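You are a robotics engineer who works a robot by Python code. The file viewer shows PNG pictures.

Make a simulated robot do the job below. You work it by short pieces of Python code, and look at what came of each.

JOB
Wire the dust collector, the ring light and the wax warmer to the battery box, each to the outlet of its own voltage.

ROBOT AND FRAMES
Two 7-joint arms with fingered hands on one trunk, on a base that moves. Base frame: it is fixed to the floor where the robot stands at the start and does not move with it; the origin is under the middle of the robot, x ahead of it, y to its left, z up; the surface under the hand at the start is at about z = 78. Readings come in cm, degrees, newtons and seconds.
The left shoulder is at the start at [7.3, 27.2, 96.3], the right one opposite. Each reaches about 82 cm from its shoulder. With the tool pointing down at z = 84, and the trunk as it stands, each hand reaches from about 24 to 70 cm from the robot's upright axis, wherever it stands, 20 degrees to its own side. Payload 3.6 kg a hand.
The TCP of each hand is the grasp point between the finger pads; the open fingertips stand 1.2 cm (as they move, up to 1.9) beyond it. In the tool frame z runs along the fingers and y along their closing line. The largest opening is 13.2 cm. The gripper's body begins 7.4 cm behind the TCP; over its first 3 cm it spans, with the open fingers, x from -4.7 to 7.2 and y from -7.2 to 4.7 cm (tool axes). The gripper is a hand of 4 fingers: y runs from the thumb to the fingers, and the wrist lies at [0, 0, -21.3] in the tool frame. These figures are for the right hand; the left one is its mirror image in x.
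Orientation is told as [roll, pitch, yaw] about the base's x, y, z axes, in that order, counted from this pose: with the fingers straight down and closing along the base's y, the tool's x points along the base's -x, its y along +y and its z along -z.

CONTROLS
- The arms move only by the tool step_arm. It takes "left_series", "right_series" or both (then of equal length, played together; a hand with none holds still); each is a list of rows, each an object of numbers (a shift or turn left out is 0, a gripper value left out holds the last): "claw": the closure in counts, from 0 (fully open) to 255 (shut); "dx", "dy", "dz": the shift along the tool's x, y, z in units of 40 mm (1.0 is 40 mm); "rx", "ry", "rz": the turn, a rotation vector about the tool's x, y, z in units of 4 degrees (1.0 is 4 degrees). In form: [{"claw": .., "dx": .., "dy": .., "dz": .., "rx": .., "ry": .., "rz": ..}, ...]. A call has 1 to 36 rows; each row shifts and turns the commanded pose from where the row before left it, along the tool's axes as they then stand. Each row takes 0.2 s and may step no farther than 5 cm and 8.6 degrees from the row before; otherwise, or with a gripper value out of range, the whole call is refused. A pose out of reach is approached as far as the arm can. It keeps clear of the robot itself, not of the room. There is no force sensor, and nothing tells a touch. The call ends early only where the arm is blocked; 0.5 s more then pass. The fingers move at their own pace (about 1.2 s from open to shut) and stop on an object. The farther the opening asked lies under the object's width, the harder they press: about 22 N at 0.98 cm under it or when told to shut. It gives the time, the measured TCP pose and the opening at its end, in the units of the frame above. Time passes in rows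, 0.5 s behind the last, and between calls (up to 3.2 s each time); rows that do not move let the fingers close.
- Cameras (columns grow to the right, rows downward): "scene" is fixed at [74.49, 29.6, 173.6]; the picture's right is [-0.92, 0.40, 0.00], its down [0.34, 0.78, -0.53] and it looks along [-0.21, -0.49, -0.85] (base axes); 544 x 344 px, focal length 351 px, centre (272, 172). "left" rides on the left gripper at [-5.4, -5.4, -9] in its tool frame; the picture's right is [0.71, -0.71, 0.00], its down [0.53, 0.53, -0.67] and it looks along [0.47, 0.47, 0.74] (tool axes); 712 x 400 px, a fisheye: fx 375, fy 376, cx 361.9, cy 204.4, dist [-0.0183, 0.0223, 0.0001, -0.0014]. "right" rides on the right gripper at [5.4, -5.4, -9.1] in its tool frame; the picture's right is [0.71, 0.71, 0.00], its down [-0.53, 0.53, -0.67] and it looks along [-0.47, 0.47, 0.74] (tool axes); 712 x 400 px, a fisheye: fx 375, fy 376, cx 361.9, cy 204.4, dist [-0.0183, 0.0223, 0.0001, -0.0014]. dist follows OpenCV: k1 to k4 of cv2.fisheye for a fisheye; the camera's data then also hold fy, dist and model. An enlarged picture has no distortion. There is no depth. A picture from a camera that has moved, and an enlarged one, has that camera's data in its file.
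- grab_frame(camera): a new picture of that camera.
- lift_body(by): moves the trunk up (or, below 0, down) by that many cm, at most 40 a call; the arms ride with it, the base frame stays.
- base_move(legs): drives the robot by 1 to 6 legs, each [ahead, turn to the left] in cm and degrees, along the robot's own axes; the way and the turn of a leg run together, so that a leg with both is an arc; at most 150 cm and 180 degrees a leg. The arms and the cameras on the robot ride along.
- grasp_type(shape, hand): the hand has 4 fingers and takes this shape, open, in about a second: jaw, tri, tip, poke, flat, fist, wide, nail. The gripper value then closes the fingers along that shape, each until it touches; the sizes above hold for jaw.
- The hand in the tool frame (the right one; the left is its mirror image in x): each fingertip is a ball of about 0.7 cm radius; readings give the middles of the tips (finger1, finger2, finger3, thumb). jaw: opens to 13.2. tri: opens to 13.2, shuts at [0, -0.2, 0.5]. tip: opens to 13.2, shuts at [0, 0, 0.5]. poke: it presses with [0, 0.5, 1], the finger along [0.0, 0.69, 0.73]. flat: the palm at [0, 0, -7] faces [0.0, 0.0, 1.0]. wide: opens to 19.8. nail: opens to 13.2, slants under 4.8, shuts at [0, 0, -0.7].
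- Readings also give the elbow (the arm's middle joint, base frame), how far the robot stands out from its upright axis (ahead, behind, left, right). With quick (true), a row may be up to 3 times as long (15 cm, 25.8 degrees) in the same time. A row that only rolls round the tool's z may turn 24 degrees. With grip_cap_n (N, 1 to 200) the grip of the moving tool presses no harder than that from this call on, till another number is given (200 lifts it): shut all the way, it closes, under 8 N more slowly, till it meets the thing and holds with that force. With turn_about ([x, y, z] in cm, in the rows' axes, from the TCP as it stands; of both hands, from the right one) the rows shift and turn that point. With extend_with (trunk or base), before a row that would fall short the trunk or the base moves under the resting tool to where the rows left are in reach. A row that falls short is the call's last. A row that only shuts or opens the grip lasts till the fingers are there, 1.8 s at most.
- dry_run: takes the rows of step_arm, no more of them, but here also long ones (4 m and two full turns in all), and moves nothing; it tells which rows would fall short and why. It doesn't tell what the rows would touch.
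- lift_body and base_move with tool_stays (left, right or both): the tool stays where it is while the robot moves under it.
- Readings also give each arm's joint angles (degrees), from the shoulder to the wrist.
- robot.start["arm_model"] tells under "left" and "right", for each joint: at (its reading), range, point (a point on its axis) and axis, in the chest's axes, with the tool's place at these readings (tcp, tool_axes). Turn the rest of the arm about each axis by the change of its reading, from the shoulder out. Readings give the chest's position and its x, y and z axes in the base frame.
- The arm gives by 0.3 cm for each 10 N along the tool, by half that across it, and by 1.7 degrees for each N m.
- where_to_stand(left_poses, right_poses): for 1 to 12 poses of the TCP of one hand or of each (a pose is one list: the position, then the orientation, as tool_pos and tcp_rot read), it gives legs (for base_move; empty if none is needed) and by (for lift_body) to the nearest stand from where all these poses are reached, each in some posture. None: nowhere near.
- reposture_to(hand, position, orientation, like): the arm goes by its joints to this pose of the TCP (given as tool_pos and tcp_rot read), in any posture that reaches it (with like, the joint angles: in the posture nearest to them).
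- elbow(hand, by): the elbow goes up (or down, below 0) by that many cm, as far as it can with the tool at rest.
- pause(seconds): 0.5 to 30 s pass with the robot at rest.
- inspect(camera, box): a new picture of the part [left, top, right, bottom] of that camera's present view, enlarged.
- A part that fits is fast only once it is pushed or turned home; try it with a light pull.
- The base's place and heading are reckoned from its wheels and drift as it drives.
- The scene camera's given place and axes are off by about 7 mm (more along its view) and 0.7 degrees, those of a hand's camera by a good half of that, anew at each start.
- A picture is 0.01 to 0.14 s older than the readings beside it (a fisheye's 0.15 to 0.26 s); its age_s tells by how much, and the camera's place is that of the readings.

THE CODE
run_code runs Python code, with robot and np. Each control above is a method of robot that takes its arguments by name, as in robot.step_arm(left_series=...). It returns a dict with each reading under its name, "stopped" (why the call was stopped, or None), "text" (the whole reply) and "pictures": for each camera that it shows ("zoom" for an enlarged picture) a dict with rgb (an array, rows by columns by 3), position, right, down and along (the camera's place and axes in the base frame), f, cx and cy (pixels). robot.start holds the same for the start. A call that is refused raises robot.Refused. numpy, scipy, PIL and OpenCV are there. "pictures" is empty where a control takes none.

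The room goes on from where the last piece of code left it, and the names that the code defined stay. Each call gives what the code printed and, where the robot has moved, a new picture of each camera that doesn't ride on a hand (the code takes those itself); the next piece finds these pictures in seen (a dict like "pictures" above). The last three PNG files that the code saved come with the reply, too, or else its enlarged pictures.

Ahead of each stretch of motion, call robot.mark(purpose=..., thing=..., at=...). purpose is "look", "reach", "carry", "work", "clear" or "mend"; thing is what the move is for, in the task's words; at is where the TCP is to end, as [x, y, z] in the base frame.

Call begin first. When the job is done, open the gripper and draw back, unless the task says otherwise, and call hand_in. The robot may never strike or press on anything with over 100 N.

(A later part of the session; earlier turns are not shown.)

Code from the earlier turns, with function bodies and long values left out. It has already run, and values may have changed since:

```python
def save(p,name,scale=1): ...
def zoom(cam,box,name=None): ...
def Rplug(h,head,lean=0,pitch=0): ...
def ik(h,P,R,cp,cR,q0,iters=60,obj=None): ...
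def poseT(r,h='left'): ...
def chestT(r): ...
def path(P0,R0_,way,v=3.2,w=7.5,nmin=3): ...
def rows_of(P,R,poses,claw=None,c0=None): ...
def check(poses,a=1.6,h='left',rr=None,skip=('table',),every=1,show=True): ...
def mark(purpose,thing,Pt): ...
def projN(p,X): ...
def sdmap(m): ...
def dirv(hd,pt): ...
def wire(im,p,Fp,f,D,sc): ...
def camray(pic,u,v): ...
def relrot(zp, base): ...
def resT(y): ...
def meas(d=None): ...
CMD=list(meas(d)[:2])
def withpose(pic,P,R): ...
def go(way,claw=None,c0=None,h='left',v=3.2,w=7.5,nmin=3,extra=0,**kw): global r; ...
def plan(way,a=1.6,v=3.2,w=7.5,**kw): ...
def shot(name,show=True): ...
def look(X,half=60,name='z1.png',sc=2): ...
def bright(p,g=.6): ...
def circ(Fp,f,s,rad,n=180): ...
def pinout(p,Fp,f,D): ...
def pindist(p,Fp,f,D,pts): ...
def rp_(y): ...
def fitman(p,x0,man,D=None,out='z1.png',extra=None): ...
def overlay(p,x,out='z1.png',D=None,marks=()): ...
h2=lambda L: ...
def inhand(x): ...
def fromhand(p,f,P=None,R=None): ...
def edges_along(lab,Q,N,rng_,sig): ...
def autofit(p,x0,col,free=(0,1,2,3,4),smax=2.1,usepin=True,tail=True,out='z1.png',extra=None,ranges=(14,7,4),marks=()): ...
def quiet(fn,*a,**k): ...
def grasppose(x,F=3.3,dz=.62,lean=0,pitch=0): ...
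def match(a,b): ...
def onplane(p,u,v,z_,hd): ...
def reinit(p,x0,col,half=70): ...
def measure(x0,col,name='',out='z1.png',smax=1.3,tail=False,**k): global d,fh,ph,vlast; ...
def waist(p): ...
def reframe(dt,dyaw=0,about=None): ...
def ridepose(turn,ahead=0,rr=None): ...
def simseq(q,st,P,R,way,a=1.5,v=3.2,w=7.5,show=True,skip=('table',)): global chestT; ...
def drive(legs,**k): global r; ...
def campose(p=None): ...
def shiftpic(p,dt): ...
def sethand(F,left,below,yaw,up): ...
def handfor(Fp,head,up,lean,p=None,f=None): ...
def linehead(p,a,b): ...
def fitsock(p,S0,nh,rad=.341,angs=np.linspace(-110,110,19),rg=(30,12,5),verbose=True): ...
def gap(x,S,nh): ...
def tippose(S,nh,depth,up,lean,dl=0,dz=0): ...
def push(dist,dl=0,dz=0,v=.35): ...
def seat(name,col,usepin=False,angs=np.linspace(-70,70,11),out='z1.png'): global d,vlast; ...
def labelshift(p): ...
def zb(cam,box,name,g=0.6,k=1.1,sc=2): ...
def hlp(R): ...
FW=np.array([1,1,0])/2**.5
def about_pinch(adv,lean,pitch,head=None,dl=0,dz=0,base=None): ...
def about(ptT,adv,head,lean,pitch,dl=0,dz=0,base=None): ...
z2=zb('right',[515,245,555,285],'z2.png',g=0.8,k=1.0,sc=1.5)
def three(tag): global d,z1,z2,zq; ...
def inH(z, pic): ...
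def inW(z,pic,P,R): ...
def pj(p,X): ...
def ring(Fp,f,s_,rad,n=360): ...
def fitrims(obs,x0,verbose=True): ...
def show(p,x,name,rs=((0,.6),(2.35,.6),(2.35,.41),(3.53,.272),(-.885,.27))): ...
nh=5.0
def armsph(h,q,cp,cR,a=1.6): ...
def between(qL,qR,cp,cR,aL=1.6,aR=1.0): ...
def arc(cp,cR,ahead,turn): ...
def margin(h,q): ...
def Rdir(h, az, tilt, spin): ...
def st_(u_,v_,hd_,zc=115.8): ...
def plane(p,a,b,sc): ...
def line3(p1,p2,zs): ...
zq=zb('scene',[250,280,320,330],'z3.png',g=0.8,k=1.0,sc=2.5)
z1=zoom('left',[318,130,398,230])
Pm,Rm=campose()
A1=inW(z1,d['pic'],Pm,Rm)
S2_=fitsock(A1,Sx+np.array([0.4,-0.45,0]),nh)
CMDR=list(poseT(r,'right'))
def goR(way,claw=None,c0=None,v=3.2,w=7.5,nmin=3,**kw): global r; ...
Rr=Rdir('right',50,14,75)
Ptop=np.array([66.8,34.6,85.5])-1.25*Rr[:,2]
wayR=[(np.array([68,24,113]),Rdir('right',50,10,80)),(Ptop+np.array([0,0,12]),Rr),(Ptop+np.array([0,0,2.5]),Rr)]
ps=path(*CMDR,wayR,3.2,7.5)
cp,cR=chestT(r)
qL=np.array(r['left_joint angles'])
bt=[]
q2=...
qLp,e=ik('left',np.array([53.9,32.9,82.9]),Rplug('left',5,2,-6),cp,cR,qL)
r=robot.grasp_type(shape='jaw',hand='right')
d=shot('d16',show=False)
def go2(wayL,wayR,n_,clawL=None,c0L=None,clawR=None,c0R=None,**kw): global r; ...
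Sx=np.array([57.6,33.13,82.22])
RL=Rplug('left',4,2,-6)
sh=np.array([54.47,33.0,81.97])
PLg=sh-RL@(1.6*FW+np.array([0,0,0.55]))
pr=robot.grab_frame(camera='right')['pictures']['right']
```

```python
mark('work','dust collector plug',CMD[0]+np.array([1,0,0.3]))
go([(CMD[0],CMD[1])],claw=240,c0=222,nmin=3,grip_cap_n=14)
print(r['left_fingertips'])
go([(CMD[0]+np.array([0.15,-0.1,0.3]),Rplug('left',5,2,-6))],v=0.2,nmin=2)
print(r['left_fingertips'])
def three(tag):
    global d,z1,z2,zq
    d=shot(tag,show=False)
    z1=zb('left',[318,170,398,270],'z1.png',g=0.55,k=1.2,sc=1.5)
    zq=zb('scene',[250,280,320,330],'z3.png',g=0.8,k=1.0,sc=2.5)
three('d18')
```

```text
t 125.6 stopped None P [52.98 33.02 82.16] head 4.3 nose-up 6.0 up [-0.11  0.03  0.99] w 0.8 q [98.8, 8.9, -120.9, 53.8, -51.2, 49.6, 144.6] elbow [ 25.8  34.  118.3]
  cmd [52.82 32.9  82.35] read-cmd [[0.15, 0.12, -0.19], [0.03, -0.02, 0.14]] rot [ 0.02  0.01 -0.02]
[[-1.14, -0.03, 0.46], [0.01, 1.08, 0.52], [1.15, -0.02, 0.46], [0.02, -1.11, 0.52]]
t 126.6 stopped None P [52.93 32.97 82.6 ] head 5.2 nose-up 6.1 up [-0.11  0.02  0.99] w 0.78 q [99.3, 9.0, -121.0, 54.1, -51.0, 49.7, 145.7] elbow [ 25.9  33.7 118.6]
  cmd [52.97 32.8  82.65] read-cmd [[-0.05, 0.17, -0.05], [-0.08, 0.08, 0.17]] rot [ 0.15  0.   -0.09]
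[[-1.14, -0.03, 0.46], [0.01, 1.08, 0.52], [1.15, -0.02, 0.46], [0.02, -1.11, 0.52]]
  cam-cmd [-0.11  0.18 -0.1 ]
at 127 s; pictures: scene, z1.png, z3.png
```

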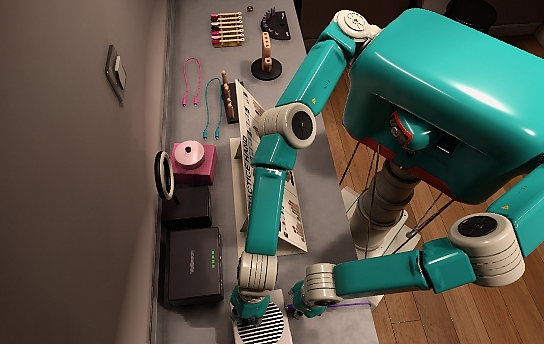

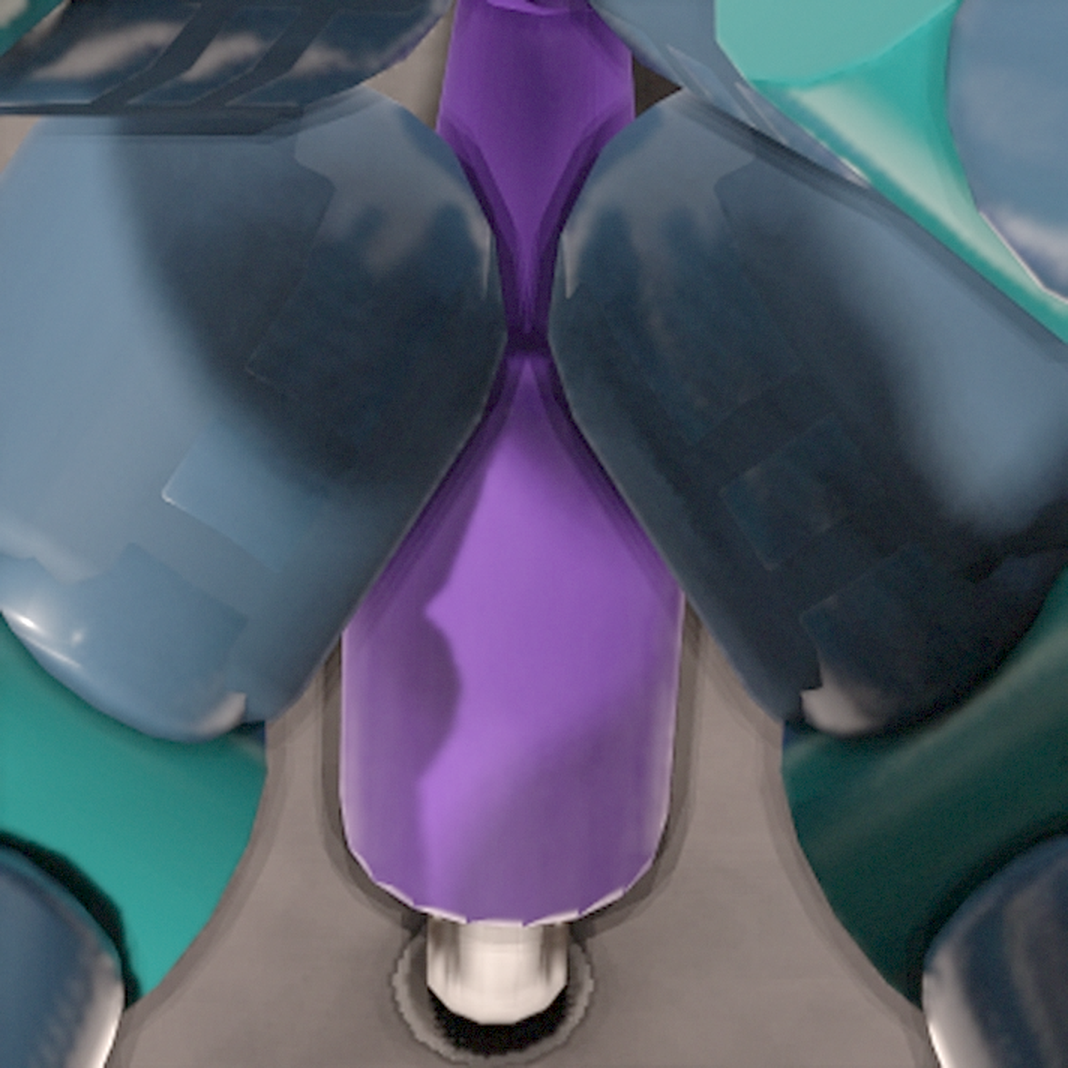

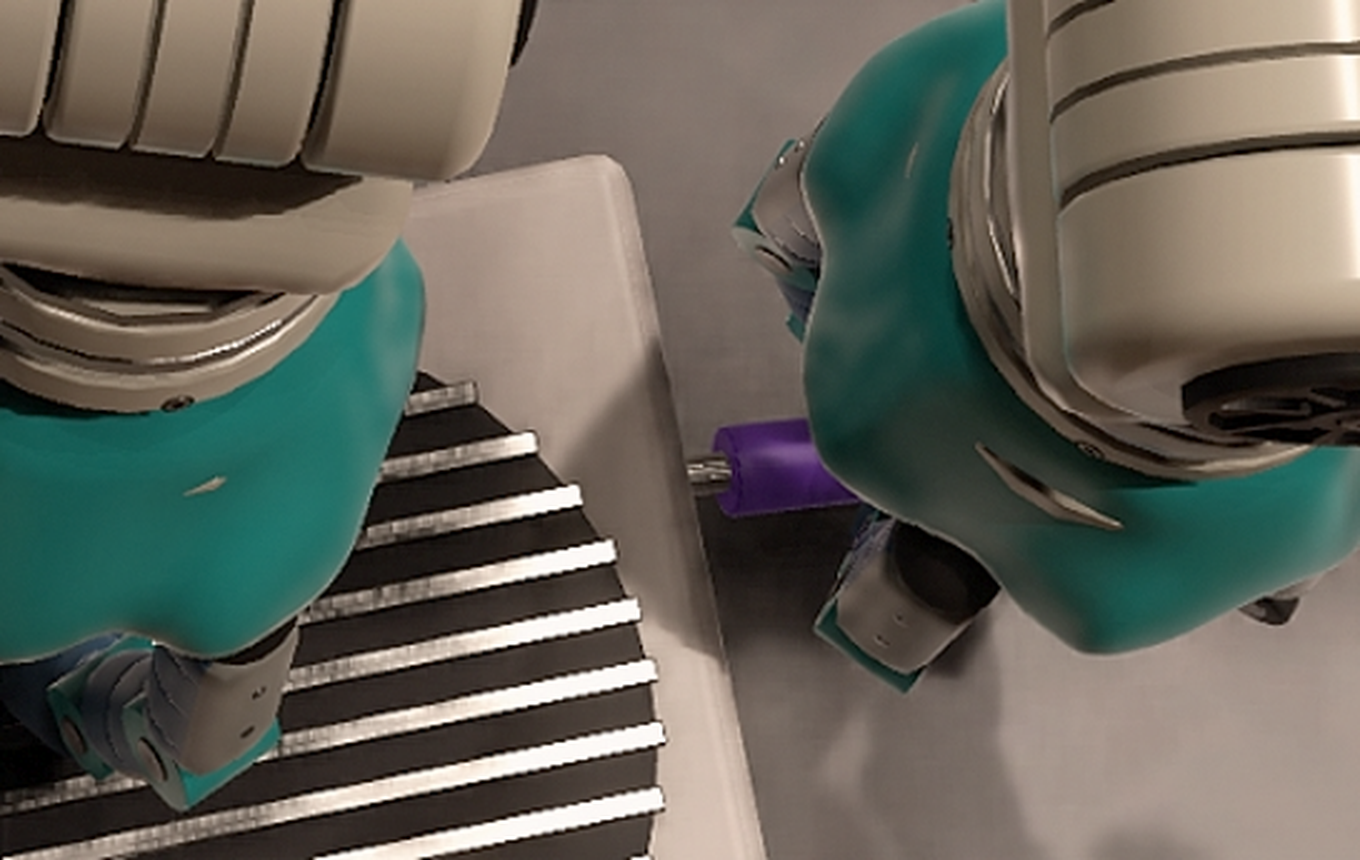

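```python
Pm,Rm=meas(d)[:2]
A1=inW(z1,d['pic'],Pm,Rm)
k_=2/1.5
obs=[(A1,0,0.6,k_*np.array([(343,810),(355,850),(380,882),(420,908),(470,921),(525,923),(580,912),(625,890),(655,855),(668,810)])),
     (A1,2.35,0.41,k_*np.array([(527,347),(507,343),(547,343)])),
     (A1,3.53,0.272,k_*np.array([(525,10),(470,0),(585,0)]))]
x=fitrims(obs,np.array([56.9,33.1,82.2,2,10]))
show(A1,x,'z1.png')
for s_ in (0,2.35,3.53):
    t_=(x[:3]-s_*dirv(x[3],x[4])-Pm)@Rm; print(s_,t_@FW,t_[2])
z2=zb('left',[318,110,398,210],'z2.png',g=0.55,k=1.2,sc=1.5)
z3=zb('right',[640,0,712,110],'z3.png',g=0.55,k=1.2,sc=1.5)
```

```text
[56.71 33.18 82.18  3.72 14.45] [1. 3. 1. 2. 1. 1. 0. 0. 3. 2. 1. 3. 2. 0. 1. 1.]
0 3.745195713649327 0.8777467830691018
2.35 1.4212619006624312 1.2205420230648698
3.53 0.25435045414135476 1.392668994637212
at 127 s; pictures: z1.png, z2.png, z3.png
```

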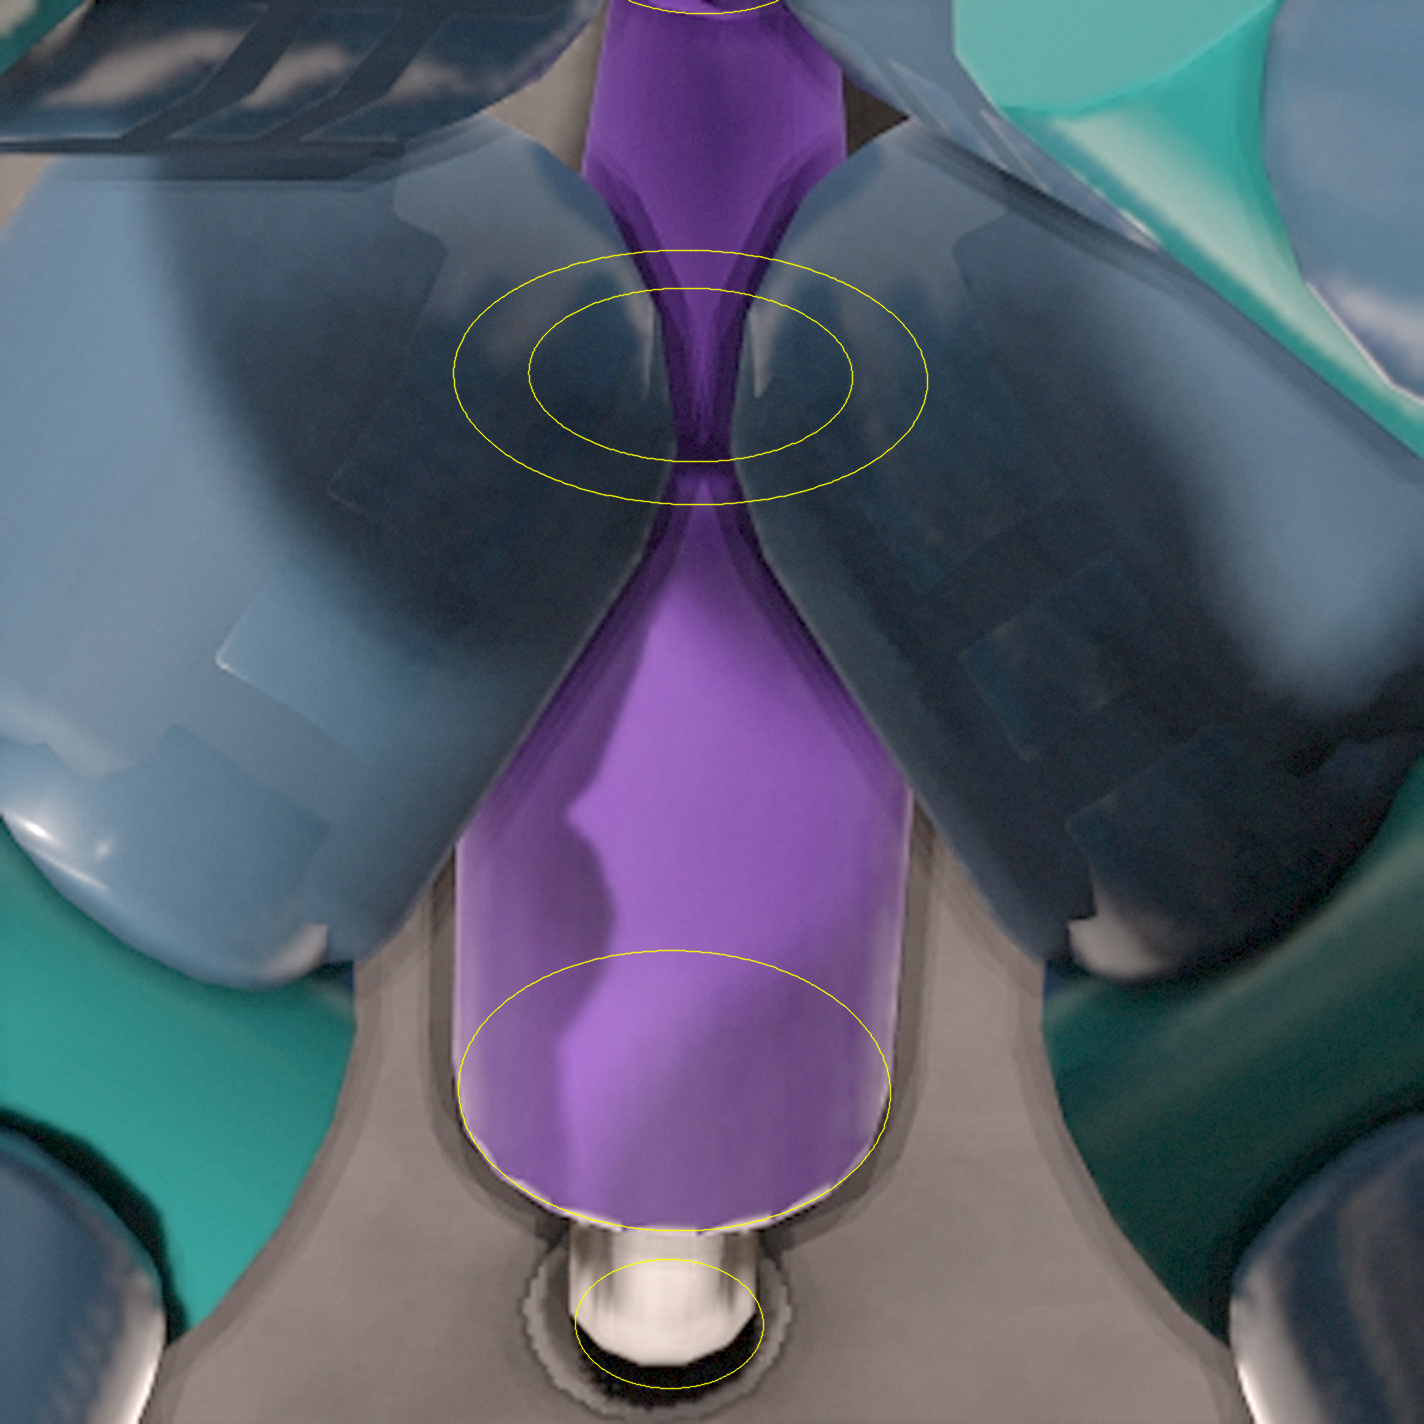

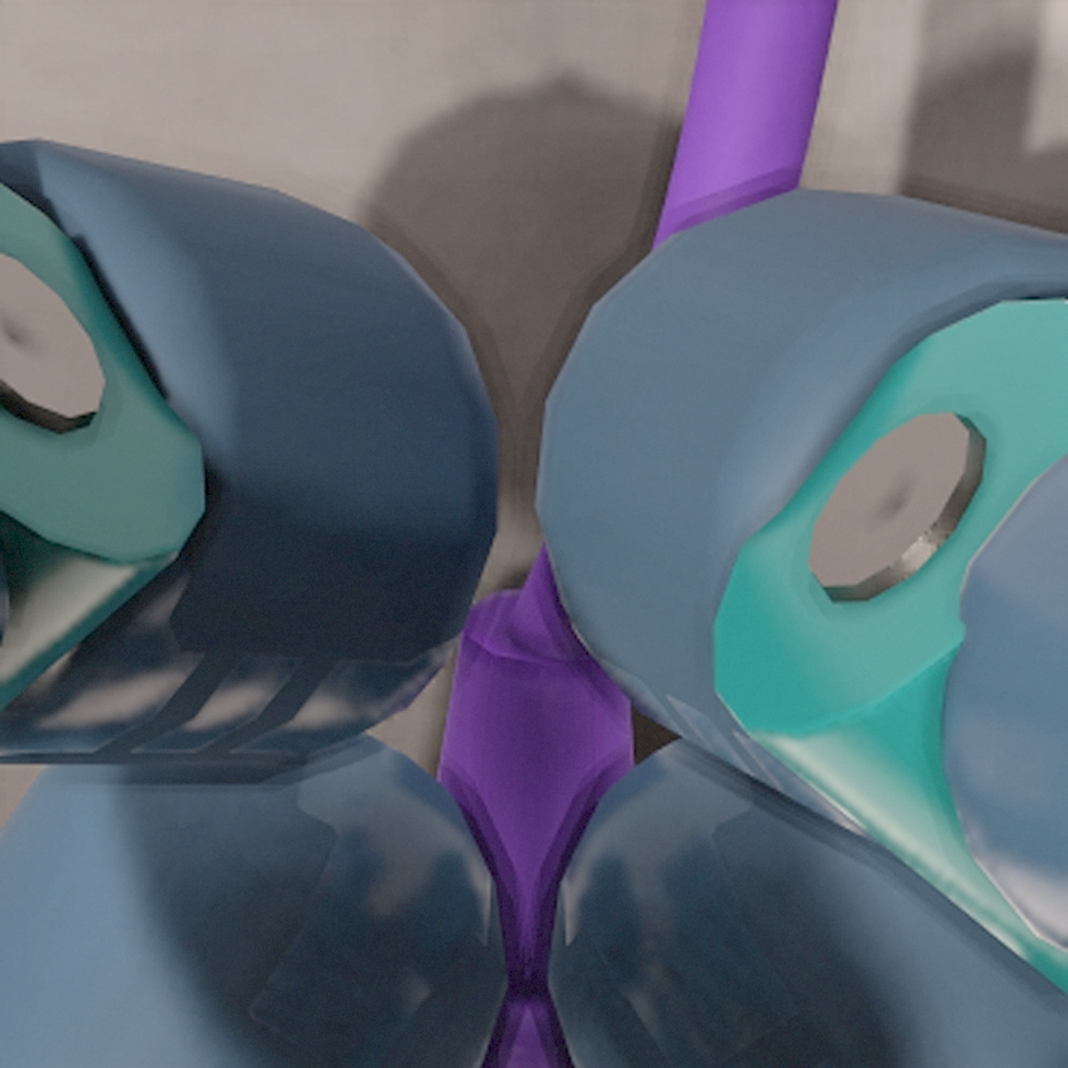

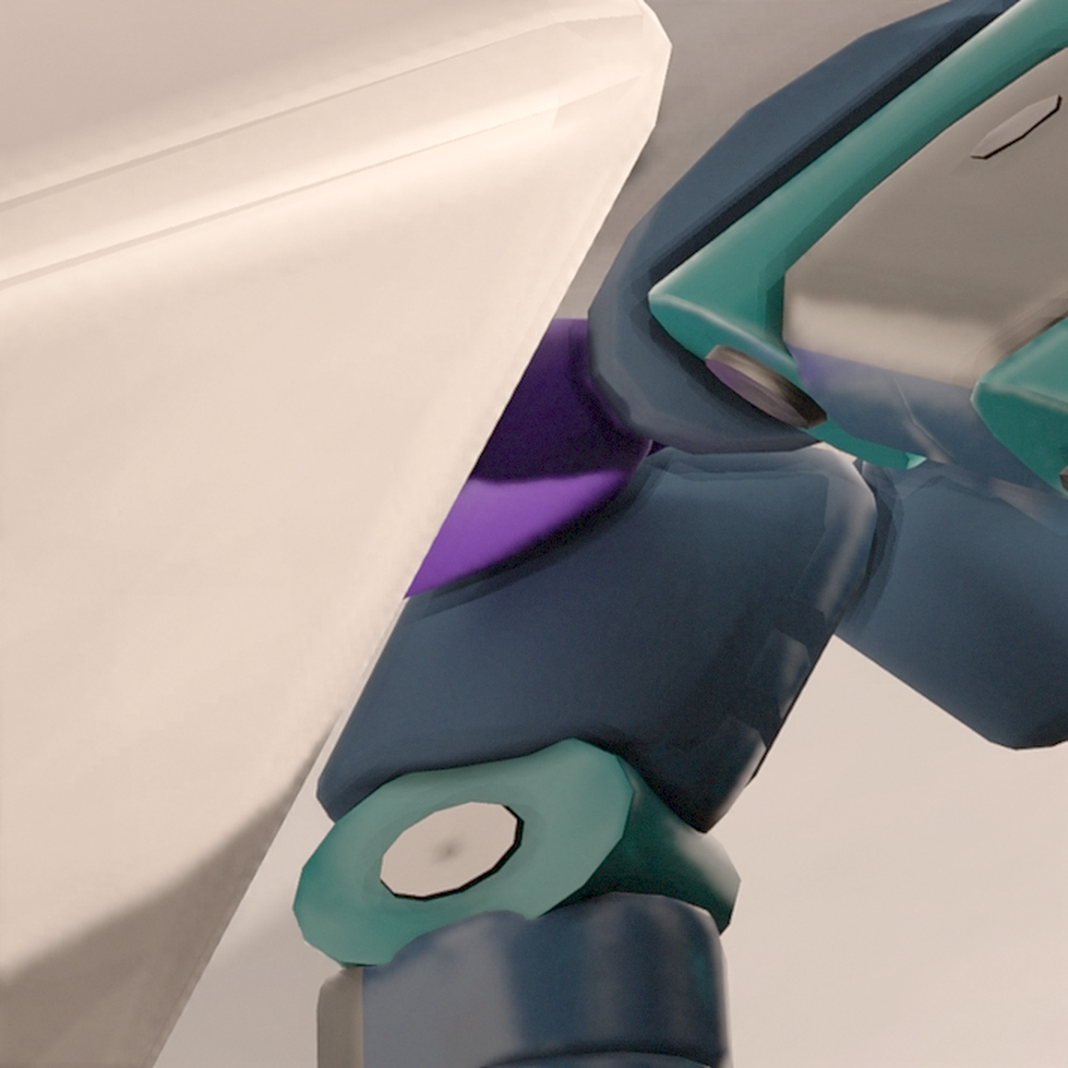

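```python
mark('mend','dust collector plug',CMD[0]+np.array([0,0,0.55]))
go([(CMD[0]+np.array([0.08,-0.05,0.55]),CMD[1])],v=0.2,nmin=2)
three('d19')
z2=zb('left',[318,110,398,210],'z2.png',g=0.55,k=1.2,sc=1.5)
```

```text
t 127.8 stopped None P [53.02 32.74 83.14] head 5.2 nose-up 5.9 up [-0.11  0.03  0.99] w 0.78 q [100.0, 9.3, -120.7, 54.7, -50.9, 49.9, 146.0] elbow [ 25.6  33.5 118.8]
  cmd [53.05 32.75 83.2 ] read-cmd [[-0.03, -0.01, -0.06], [-0.04, -0.03, 0.22]] rot [ 0.03  0.   -0.08]
  cam-cmd [ 0.04 -0.03  0.16]
at 128 s; pictures: scene, z1.png, z3.png, z2.png
```

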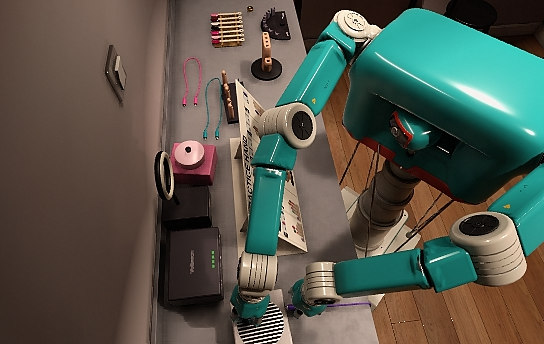

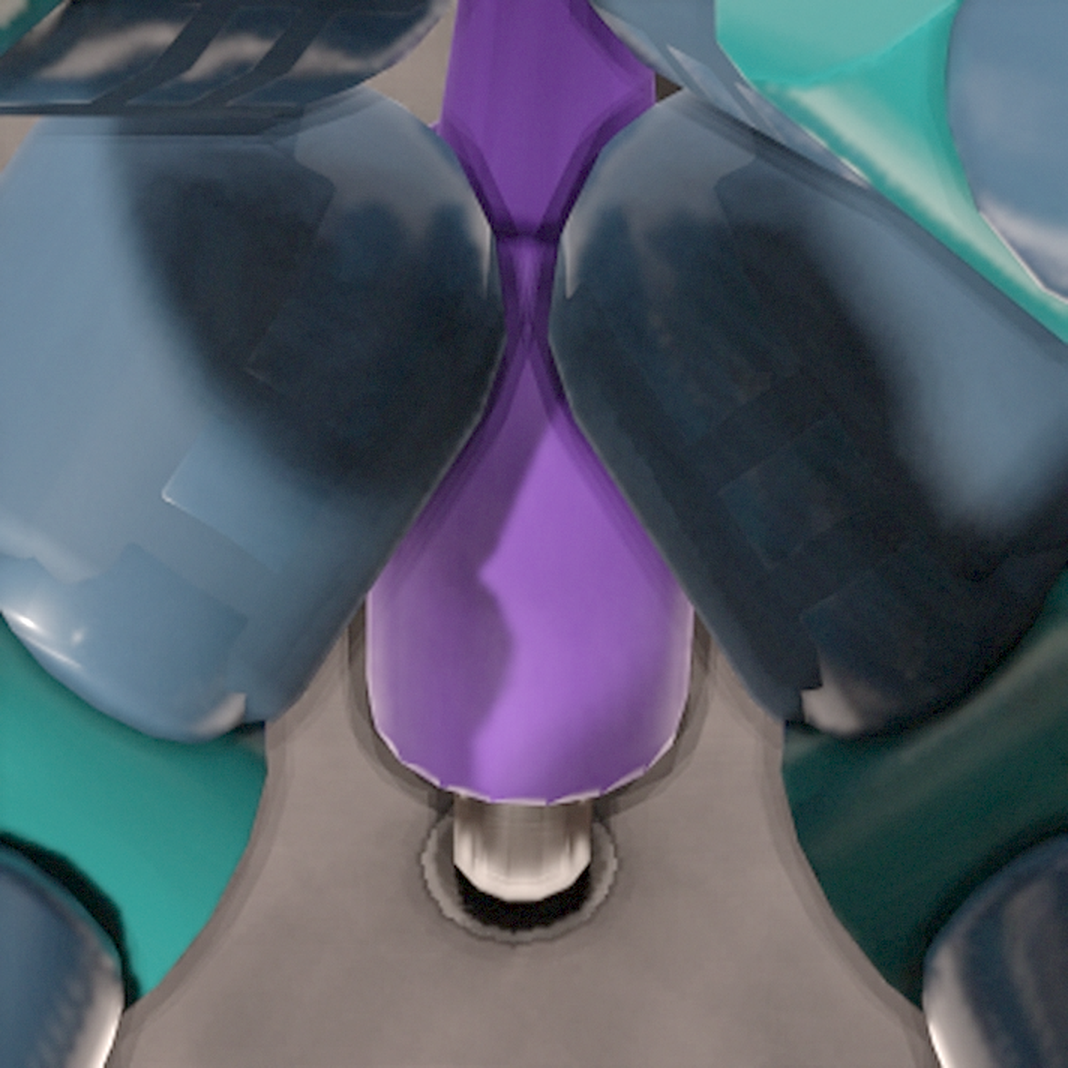

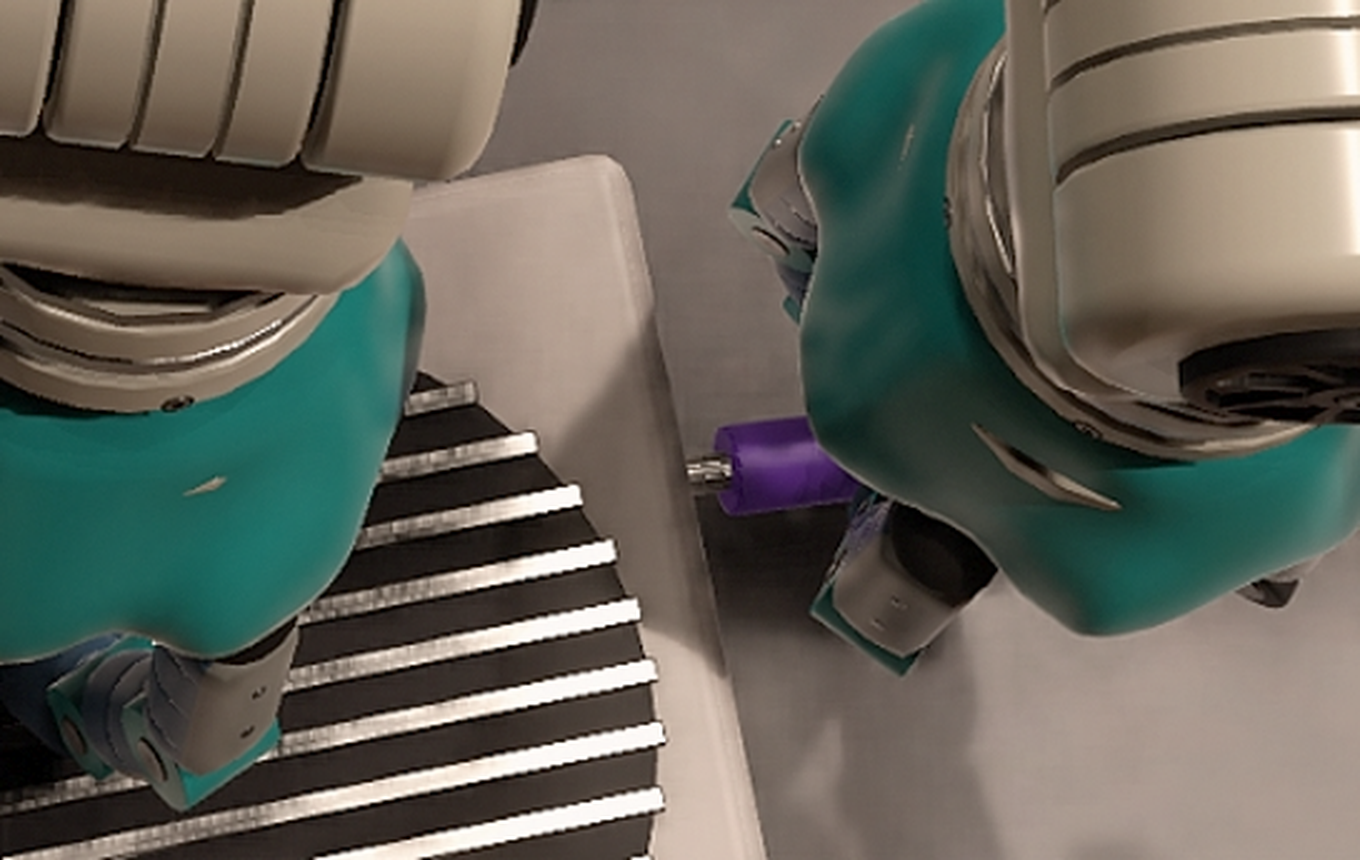

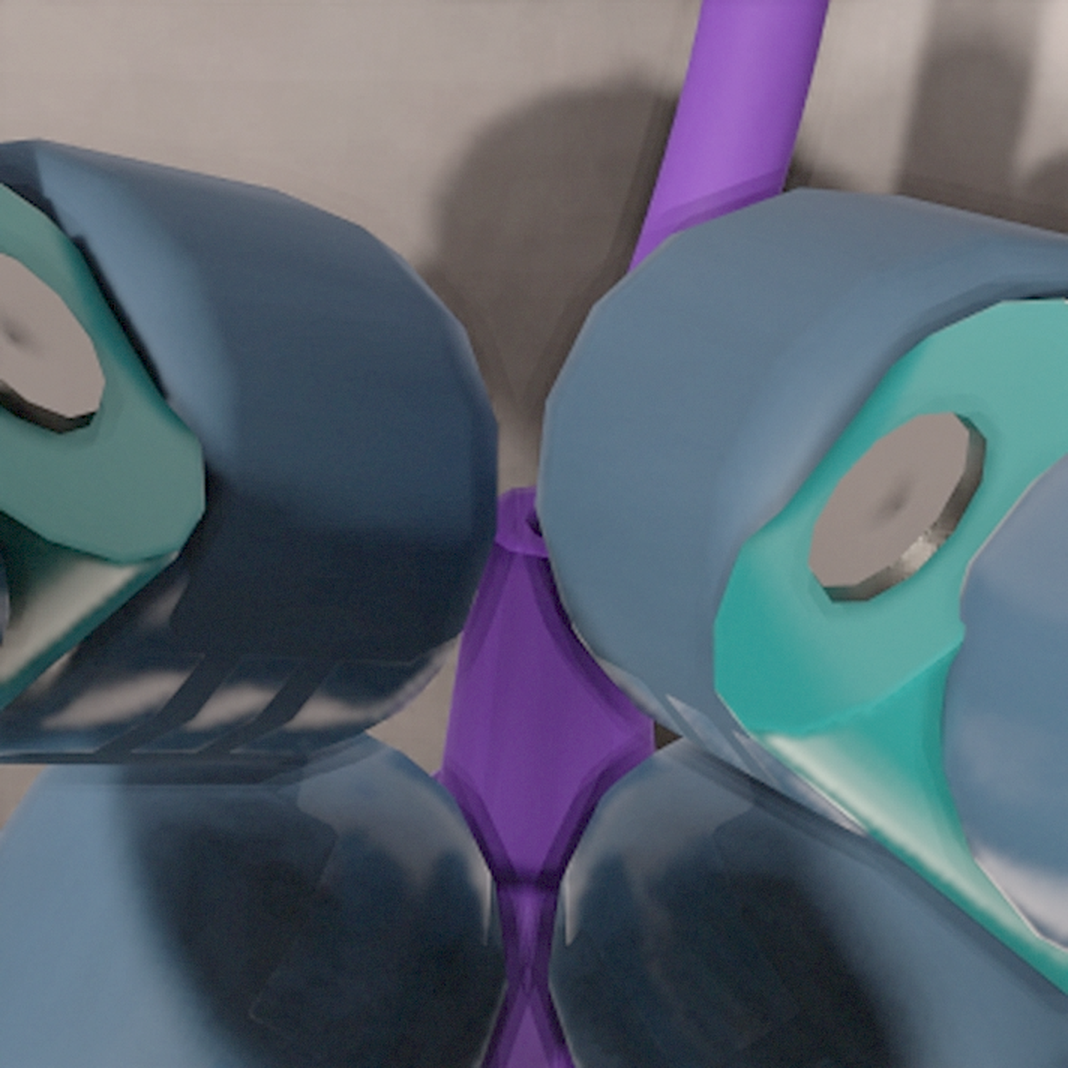

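```python
xP=x.copy()
C_=xP[:3]-1.9*dirv(xP[3],xP[4])
RL=Rplug('left',4,1,-18)
PLg=C_-RL@(1.25*FW+np.array([0,0,0.05]))
print(PLg); plan([(PLg+np.array([-0.2,0,1.6]),RL),(PLg,RL)],a=2.4)
mark('mend','dust collector plug',PLg)
go([(CMD[0]+np.array([0,0.05,0.2]),CMD[1])],claw=188,c0=215,nmin=2)
go([(PLg+np.array([-0.2,0,1.7]),RL),(PLg,RL)],v=0.6,w=5)
three('d20')
z2=zb('left',[318,110,398,210],'z2.png',g=0.55,k=1.2,sc=1.5)
```

```text
[53.67 32.97 81.37]
rows 5 ikerr 0.01 limit margin 16 q [ 102.   12. -127.   67.  -59.   29.  156.] elbow [ 25.  35. 120.] [(0.0, ('dust', 'fing'), 4), (4.3, ('dust', 'palm'), 4), (10.1, ('poster', 'fing'), 4), (10.6, ('poster', 'palm'), 4), (11.0, ('plate', 'fing'), 4)]
t 129.2 stopped None P [53.05 32.94 83.42] head 5.2 nose-up 5.9 up [-0.11  0.03  0.99] w 3.34 q [100.1, 9.3, -120.6, 54.4, -50.8, 50.2, 145.7] elbow [ 25.6  33.5 118.8]
  cmd [53.05 32.8  83.4 ] read-cmd [[-0.0, 0.15, 0.02], [0.06, 0.01, 0.22]] rot [ 0.07 -0.01 -0.13]
t 131.2 stopped None P [53.64 33.08 81.31] head 4.3 nose-up 18.0 up [-0.31 -0.01  0.95] w 3.36 q [102.0, 11.8, -127.4, 66.8, -58.6, 28.5, 156.2] elbow [ 24.9  34.9 120.5]
  cmd [53.67 32.97 81.37] read-cmd [[-0.03, 0.11, -0.06], [-0.02, 0.12, 0.13]] rot [ 0.09 -0.06  0.04]
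  cam-cmd [-0.04  0.05 -0.16]
at 131 s; pictures: scene, z1.png, z3.png, z2.png
```

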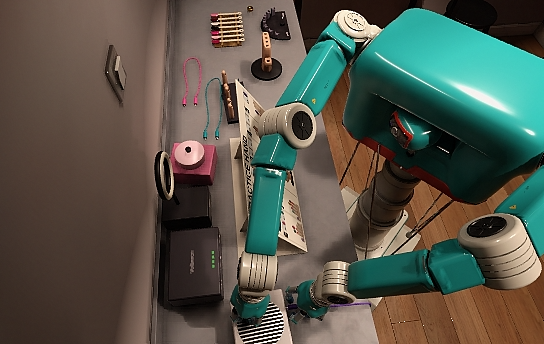

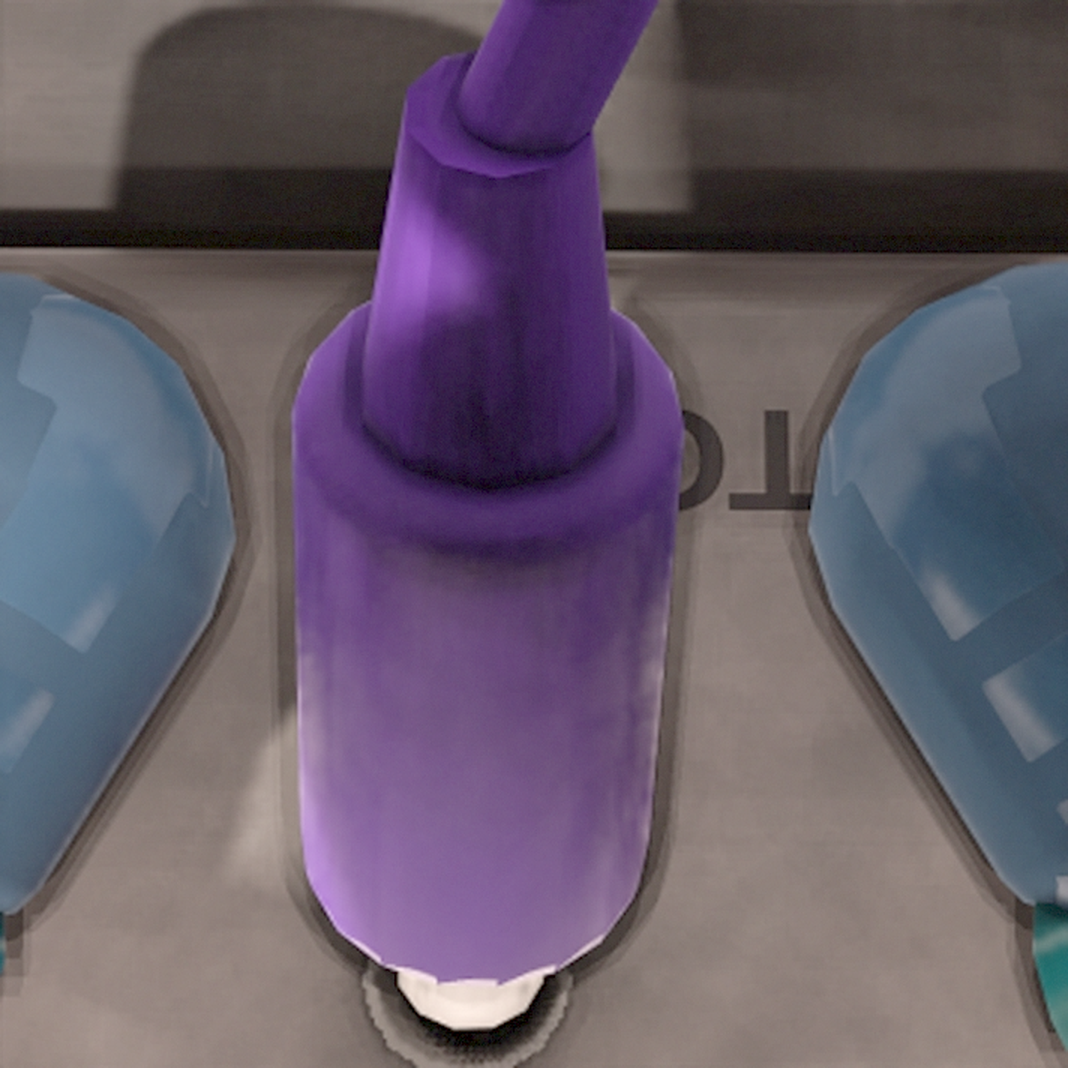

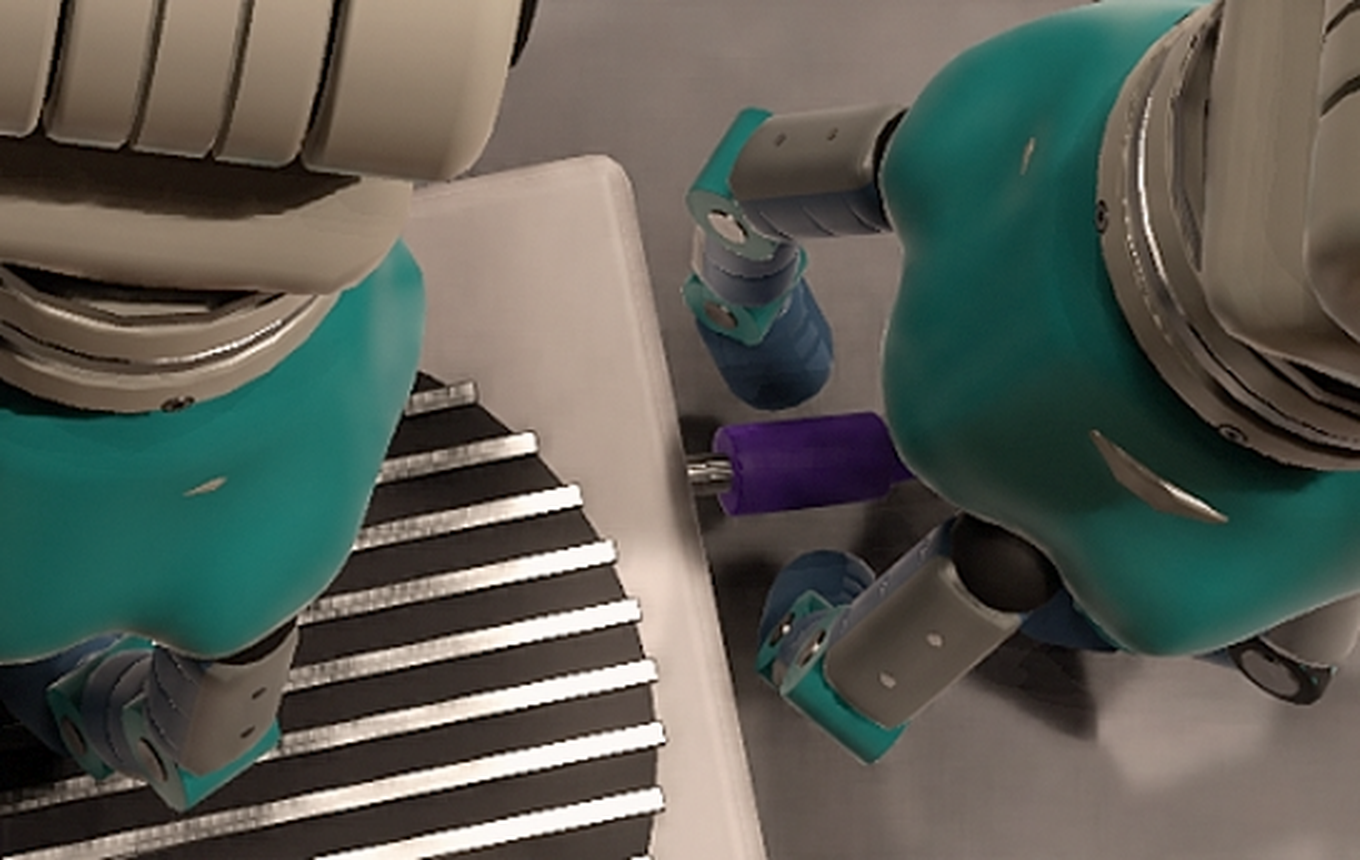

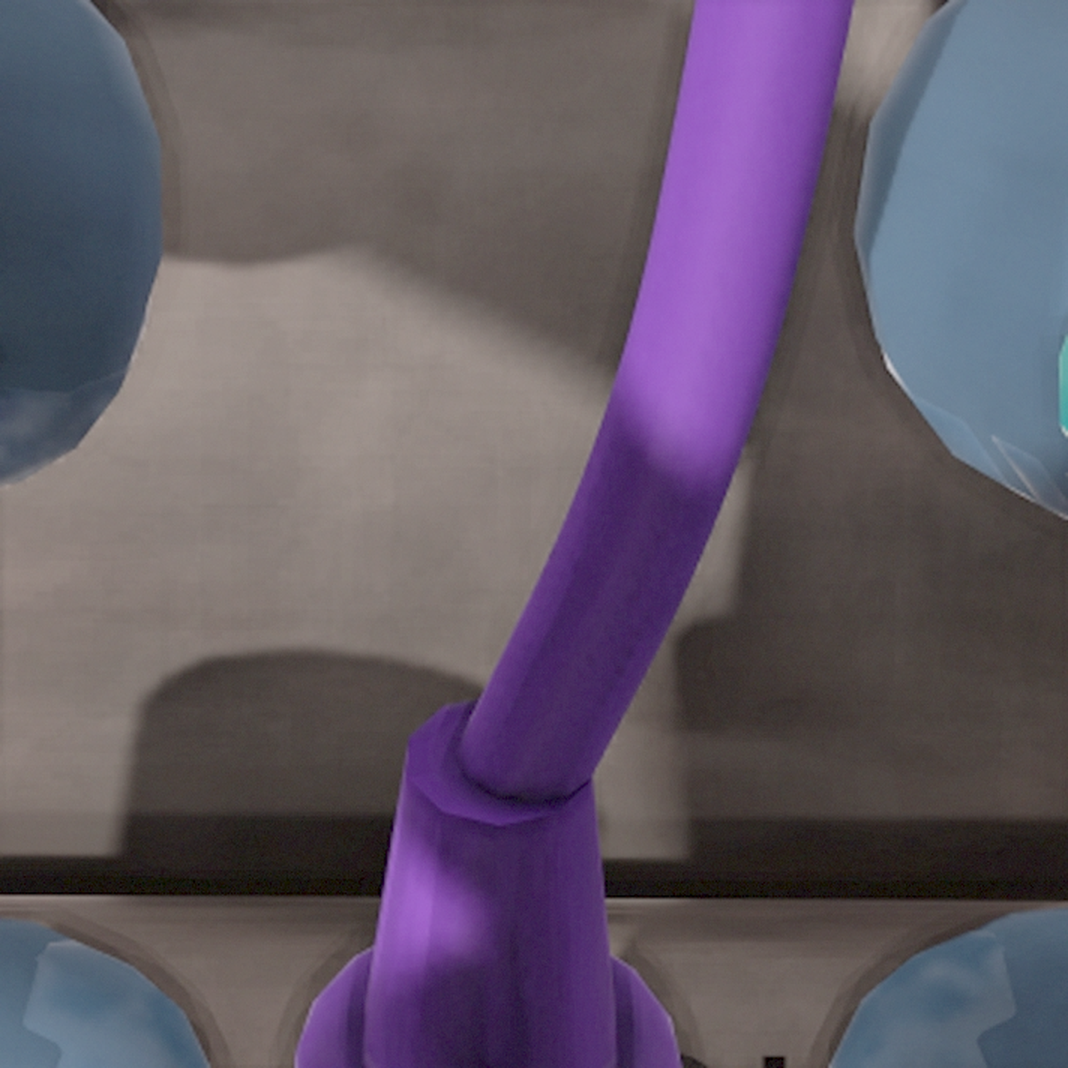

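```python
P0=CMD[0]+np.array([0,-0.12,0.05])
go([(P0,CMD[1])],claw=208,c0=195,nmin=2,grip_cap_n=14)
go([(P0+np.array([0.15,0,0.1]),CMD[1])],claw=236,c0=214,nmin=3)
print(r['left_fingertips'])
three('d21')
z2=zb('left',[318,110,398,210],'z2.png',g=0.55,k=1.2,sc=1.5)
```

```text
t 132.7 stopped None P [53.49 32.89 81.41] head 4.3 nose-up 18.0 up [-0.31 -0.01  0.95] w 2.33 q [102.3, 11.7, -127.6, 67.2, -58.7, 28.3, 156.6] elbow [ 24.9  34.6 120.3]
  cmd [53.67 32.85 81.42] read-cmd [[-0.18, 0.04, -0.01], [-0.07, 0.09, 0.13]] rot [ 0.13 -0.05 -0.  ]
t 134.9 stopped None P [53.68 33.01 81.4 ] head 4.2 nose-up 18.0 up [-0.31 -0.01  0.95] w 1.1 q [102.2, 11.7, -127.3, 66.7, -58.5, 28.8, 156.2] elbow [ 25.1  34.8 120.3]
  cmd [53.82 32.85 81.52] read-cmd [[-0.14, 0.16, -0.12], [-0.08, 0.17, 0.16]] rot [ 0.14 -0.03 -0.02]
[[-0.96, -0.02, 0.39], [-0.1, 0.97, 0.37], [0.93, 0.0, 0.44], [0.0, -1.13, 0.5]]
  cam-cmd [-0.03  0.04 -0.03]
at 135 s; pictures: scene, z1.png, z3.png, z2.png
```

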